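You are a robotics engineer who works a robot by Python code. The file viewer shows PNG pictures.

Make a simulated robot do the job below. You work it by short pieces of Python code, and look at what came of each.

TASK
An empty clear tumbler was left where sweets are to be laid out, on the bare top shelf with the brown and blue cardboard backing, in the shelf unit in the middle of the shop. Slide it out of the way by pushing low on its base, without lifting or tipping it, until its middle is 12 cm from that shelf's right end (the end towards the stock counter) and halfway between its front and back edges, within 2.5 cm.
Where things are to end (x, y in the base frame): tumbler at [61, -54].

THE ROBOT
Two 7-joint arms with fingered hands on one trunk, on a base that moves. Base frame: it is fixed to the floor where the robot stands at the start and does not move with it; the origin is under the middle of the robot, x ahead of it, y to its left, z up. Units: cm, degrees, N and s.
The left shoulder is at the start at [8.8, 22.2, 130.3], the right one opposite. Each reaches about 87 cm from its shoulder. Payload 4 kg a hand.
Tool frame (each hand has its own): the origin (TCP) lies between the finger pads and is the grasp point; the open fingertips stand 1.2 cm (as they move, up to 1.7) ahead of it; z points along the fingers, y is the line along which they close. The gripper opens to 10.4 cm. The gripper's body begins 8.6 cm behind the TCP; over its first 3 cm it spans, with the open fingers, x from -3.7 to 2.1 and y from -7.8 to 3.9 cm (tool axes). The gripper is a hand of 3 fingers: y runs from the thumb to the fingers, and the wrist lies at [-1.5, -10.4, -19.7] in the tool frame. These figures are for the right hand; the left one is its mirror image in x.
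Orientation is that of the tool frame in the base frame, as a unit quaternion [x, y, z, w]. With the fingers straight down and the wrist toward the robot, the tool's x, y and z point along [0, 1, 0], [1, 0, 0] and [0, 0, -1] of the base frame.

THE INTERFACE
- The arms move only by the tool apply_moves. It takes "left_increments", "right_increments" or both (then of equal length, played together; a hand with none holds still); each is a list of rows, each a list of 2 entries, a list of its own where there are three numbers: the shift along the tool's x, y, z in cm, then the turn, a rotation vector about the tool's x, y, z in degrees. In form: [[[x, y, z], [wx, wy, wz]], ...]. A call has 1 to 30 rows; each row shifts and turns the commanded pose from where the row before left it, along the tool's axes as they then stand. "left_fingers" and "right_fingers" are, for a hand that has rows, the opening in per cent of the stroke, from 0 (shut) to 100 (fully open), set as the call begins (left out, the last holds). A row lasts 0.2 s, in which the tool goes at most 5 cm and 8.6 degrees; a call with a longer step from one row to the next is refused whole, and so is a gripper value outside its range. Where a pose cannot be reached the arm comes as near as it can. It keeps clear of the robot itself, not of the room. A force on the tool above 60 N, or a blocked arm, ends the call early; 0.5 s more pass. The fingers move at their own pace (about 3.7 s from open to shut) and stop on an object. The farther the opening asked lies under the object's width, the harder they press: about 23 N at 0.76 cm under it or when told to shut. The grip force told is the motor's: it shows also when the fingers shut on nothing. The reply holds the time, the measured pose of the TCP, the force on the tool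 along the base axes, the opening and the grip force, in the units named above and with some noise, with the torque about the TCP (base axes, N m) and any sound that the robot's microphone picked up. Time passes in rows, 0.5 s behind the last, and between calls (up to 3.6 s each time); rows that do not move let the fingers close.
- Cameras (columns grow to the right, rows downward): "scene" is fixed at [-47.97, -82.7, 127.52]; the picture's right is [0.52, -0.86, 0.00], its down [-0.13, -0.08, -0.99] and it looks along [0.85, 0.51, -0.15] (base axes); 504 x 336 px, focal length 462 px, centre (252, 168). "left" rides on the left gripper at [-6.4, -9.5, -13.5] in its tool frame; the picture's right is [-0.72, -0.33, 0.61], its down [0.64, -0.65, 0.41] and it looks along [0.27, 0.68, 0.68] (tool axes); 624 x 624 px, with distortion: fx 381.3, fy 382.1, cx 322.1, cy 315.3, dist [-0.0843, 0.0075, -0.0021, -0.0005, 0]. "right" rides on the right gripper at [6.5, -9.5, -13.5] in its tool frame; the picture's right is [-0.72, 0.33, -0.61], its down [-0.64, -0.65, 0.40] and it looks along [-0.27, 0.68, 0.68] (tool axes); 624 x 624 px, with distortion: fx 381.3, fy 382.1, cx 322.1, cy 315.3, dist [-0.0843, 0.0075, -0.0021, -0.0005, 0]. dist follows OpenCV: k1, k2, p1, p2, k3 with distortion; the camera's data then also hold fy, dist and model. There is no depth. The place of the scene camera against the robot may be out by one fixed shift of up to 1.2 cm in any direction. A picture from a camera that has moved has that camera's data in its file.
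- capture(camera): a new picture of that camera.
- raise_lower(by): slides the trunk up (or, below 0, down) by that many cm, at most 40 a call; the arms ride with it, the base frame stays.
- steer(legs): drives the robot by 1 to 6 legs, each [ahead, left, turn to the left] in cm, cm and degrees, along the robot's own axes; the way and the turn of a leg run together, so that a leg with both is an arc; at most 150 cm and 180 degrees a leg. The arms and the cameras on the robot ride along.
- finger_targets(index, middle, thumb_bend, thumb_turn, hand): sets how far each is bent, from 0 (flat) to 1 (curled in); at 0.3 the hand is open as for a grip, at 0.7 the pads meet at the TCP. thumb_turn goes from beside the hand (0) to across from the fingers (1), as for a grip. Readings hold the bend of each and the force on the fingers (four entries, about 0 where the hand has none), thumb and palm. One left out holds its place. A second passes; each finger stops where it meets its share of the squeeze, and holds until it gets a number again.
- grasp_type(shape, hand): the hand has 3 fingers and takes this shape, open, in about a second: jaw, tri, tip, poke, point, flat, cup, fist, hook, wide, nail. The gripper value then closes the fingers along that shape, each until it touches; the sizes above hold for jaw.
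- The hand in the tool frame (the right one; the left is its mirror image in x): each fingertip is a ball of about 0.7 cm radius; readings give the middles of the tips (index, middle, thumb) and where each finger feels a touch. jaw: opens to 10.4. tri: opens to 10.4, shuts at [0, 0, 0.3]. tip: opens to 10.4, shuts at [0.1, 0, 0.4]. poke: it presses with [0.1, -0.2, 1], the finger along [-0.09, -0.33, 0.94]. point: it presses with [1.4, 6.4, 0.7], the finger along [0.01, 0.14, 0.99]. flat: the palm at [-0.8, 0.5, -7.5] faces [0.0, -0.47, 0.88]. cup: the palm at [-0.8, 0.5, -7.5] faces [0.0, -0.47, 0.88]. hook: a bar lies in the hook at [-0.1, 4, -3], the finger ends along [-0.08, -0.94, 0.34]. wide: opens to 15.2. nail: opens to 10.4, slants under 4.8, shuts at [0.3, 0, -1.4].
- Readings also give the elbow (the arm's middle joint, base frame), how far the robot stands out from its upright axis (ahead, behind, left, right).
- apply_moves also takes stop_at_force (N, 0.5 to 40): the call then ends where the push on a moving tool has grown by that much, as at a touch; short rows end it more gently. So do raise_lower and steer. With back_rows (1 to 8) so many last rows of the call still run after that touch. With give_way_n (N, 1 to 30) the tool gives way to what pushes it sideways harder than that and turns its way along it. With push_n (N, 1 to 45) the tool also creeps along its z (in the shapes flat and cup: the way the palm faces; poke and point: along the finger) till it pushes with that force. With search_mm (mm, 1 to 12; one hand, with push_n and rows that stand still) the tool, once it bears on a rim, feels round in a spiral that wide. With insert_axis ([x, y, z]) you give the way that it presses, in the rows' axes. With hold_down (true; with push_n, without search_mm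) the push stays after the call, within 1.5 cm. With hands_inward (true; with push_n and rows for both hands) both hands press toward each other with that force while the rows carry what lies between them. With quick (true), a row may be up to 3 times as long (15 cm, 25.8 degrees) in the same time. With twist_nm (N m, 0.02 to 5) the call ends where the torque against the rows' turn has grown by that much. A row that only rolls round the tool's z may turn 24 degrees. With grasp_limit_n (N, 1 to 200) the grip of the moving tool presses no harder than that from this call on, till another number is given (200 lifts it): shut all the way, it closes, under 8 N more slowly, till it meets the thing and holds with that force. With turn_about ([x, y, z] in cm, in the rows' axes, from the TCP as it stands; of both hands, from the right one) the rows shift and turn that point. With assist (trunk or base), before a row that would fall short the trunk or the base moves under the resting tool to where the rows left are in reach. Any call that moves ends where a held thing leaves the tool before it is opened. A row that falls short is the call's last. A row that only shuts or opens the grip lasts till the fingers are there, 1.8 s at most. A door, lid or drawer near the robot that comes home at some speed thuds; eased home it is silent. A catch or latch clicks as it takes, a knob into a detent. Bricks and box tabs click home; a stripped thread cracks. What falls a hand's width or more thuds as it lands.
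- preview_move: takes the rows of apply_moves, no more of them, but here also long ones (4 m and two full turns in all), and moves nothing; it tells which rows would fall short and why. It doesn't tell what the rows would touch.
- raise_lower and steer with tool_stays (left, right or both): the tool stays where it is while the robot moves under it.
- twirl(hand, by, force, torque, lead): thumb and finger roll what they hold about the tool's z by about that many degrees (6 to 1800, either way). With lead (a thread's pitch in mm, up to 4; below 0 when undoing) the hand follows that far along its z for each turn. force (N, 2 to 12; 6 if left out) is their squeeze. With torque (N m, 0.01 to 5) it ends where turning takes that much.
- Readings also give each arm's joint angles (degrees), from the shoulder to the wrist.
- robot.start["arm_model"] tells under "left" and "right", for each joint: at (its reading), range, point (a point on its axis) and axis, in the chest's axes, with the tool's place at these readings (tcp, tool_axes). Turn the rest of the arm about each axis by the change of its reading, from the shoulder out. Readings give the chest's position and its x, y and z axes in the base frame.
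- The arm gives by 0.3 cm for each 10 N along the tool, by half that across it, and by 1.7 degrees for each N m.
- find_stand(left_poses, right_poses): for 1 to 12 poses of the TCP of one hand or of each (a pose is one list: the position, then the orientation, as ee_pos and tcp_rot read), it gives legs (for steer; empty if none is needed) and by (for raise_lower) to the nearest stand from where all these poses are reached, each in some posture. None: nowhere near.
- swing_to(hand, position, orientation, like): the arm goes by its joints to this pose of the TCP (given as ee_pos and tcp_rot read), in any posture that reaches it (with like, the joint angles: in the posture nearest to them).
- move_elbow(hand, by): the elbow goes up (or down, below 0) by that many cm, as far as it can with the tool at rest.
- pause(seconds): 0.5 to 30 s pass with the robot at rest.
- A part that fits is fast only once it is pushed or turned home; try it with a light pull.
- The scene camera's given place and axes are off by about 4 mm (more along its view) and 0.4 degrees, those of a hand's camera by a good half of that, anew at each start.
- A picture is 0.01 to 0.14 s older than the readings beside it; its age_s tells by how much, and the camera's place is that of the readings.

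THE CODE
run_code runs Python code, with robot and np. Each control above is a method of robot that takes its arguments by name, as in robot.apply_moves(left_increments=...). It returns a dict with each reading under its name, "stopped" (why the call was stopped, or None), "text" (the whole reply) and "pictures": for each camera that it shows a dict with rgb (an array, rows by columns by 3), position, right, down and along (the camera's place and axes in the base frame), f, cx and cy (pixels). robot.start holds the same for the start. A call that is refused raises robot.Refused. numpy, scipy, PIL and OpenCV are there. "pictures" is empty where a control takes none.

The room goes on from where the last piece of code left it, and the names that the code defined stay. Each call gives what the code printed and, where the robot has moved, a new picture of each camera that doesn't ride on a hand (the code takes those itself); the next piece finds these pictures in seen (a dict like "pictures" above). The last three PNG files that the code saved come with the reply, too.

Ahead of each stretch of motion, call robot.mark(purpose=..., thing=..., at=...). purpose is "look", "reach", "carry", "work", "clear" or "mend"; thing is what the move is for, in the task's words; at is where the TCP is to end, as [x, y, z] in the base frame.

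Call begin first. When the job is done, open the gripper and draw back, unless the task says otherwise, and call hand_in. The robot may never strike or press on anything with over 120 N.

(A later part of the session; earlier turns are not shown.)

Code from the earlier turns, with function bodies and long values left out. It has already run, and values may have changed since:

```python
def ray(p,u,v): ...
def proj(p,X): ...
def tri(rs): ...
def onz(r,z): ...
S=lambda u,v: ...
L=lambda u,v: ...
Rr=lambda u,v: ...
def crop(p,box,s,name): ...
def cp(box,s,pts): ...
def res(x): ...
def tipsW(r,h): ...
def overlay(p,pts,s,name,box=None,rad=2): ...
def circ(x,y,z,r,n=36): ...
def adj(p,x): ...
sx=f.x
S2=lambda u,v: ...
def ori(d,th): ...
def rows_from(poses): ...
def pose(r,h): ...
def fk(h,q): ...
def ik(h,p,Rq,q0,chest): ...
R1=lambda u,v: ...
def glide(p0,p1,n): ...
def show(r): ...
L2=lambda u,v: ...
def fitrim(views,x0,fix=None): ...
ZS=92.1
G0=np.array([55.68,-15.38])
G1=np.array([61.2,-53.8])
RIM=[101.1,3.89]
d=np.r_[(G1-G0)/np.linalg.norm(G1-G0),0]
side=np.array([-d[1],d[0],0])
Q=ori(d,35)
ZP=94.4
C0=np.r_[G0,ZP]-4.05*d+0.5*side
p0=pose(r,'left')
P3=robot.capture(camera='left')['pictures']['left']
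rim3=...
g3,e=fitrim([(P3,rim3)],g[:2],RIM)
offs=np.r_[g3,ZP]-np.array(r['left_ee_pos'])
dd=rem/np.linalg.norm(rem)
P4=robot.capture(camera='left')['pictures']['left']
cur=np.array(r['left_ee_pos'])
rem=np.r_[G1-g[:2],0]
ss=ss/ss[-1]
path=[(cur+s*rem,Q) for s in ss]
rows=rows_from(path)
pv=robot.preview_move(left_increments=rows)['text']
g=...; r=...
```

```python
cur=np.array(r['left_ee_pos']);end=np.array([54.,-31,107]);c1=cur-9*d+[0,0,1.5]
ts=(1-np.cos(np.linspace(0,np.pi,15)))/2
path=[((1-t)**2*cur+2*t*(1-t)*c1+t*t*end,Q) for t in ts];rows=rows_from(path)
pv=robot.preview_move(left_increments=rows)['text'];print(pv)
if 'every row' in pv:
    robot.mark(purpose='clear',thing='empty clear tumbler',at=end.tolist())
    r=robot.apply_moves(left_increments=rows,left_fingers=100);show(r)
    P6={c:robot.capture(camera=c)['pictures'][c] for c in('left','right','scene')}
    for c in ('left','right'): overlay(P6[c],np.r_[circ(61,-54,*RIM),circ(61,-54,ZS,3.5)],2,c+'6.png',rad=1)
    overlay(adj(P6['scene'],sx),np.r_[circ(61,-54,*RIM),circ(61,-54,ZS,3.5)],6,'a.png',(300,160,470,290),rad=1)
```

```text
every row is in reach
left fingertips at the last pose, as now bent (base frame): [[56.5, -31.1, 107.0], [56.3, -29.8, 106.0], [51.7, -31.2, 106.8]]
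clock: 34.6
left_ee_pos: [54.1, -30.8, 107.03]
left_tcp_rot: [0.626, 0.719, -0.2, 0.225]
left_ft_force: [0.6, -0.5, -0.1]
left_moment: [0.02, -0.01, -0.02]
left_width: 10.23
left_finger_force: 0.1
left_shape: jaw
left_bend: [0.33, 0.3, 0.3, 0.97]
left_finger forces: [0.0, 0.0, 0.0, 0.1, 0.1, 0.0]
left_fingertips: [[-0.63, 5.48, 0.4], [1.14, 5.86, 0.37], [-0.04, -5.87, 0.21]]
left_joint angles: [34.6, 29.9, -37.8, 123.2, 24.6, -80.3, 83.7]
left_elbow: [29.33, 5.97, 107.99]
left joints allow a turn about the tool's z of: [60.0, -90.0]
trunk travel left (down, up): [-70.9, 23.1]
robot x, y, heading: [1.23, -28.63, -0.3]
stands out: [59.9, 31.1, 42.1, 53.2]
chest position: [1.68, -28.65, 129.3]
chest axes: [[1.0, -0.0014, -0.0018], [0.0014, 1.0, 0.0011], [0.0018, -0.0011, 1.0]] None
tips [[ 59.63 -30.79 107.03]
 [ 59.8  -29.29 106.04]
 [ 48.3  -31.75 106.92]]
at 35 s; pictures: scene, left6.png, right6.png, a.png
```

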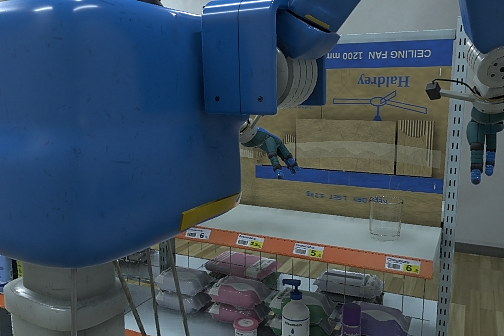

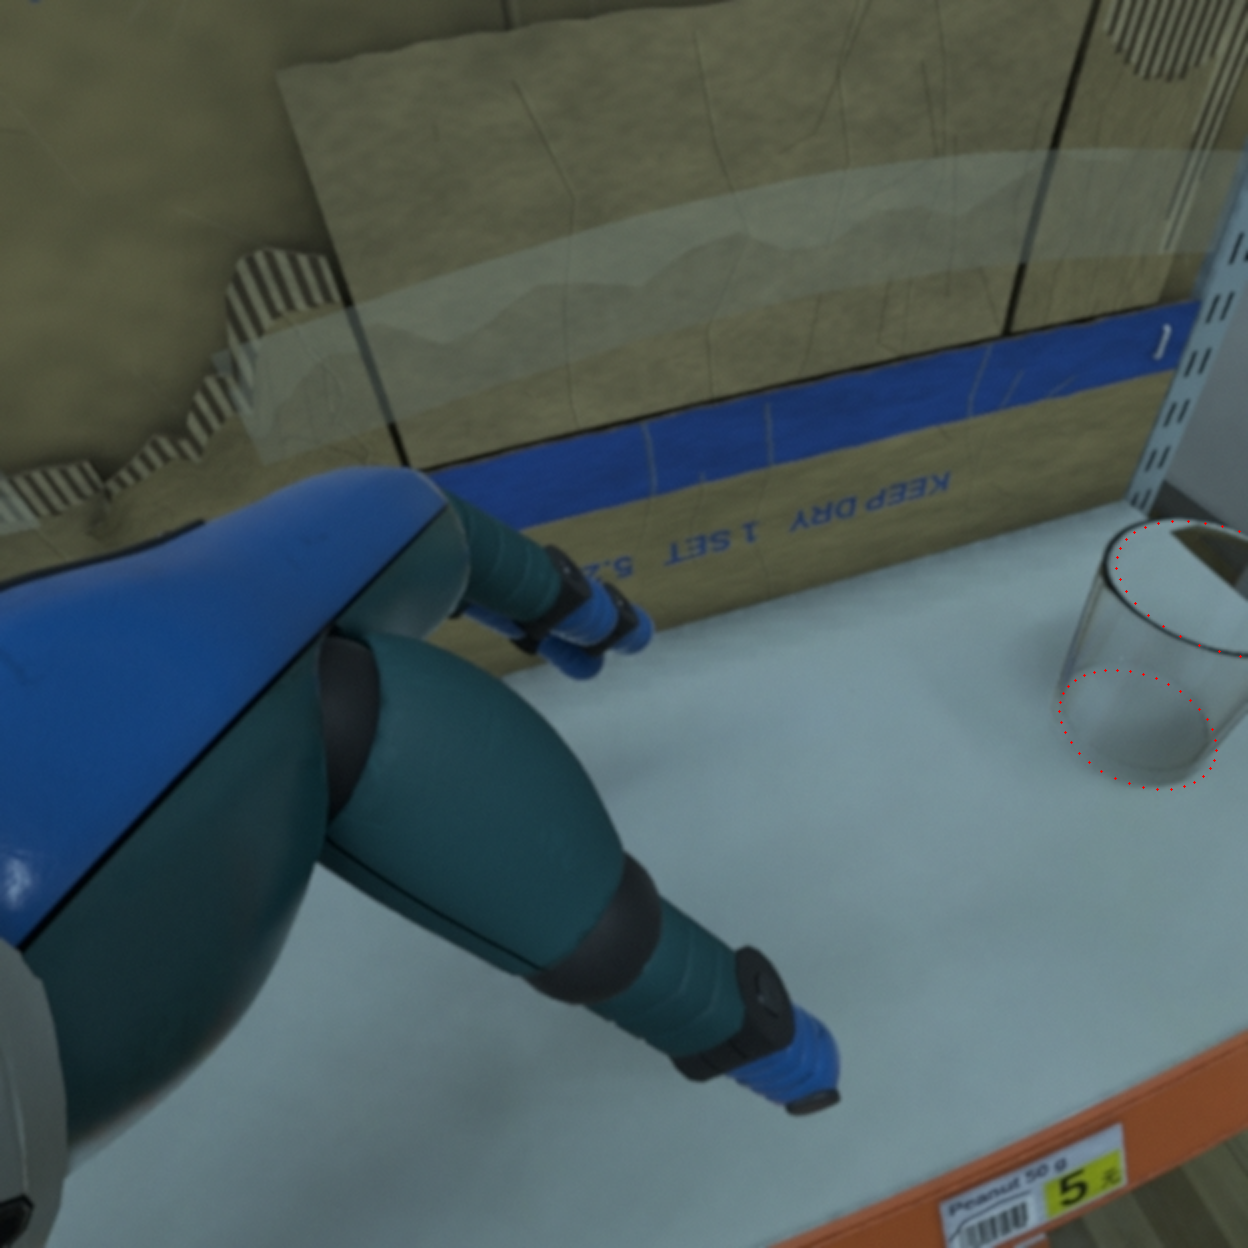

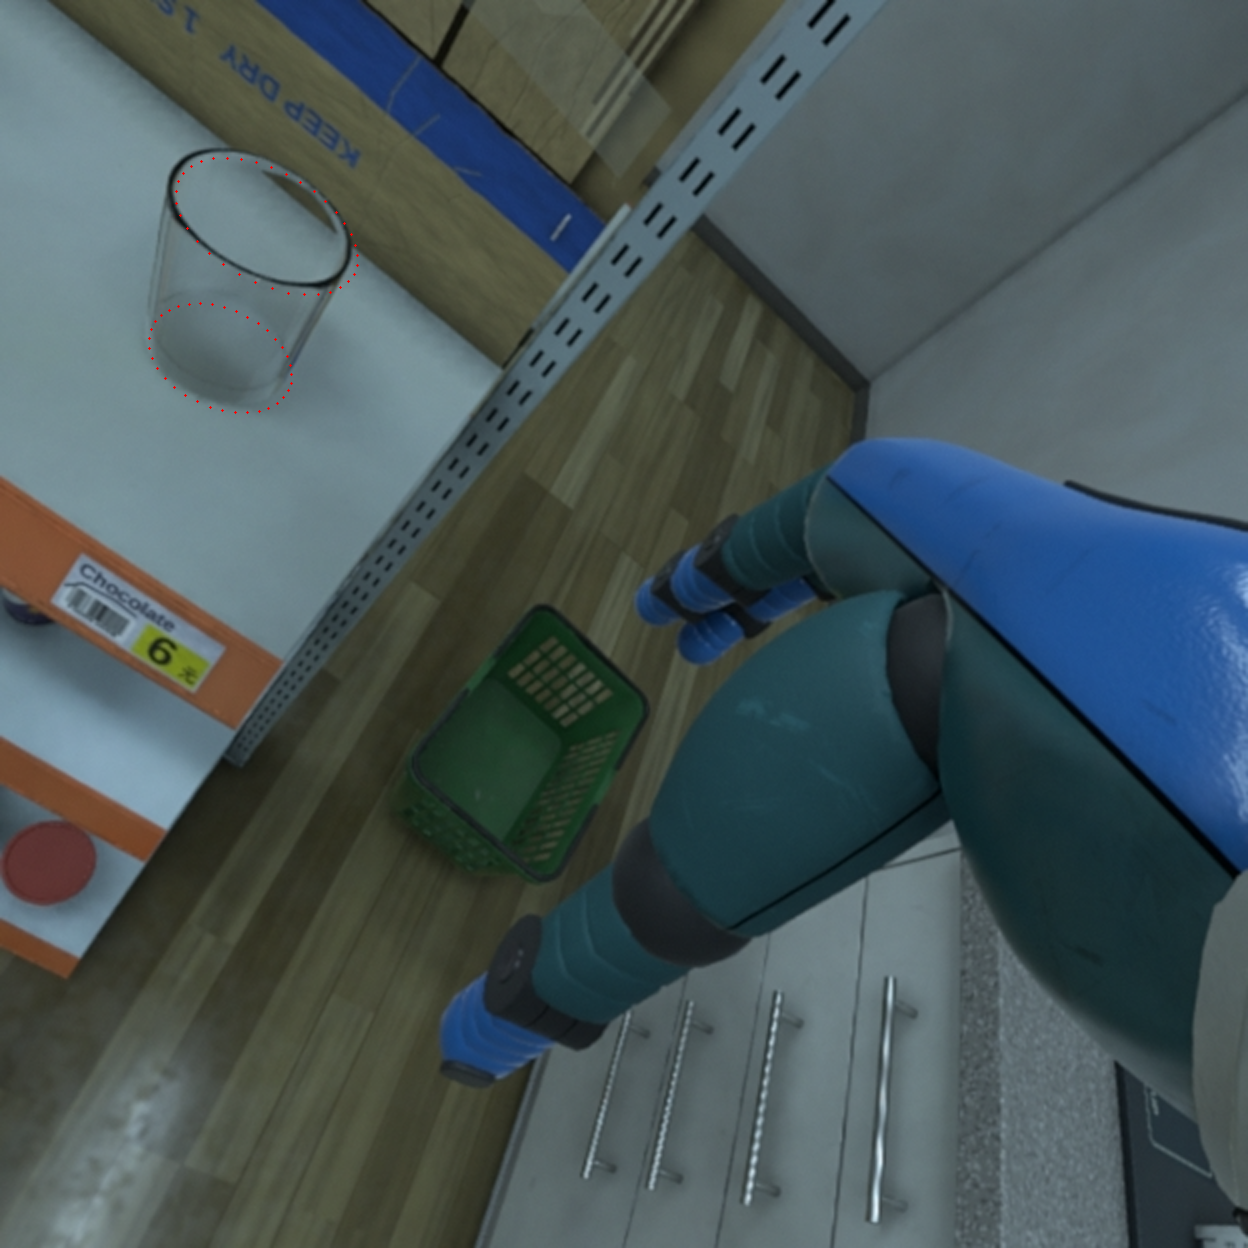

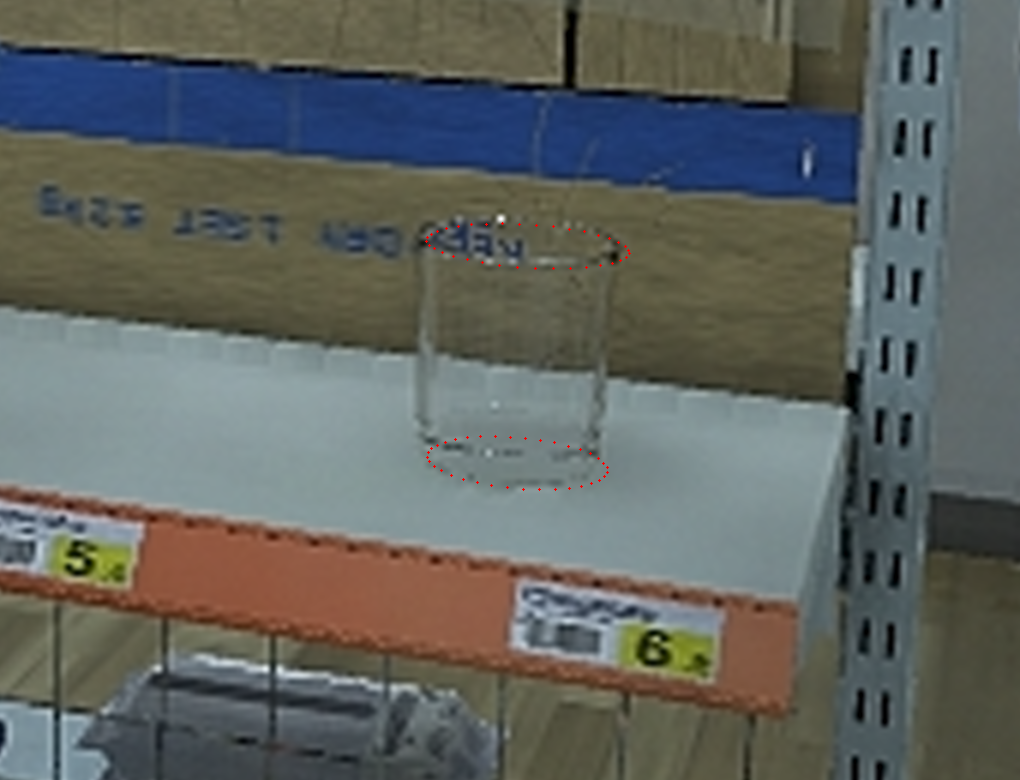

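Request:
hand_in()

```text
Handed in.
```

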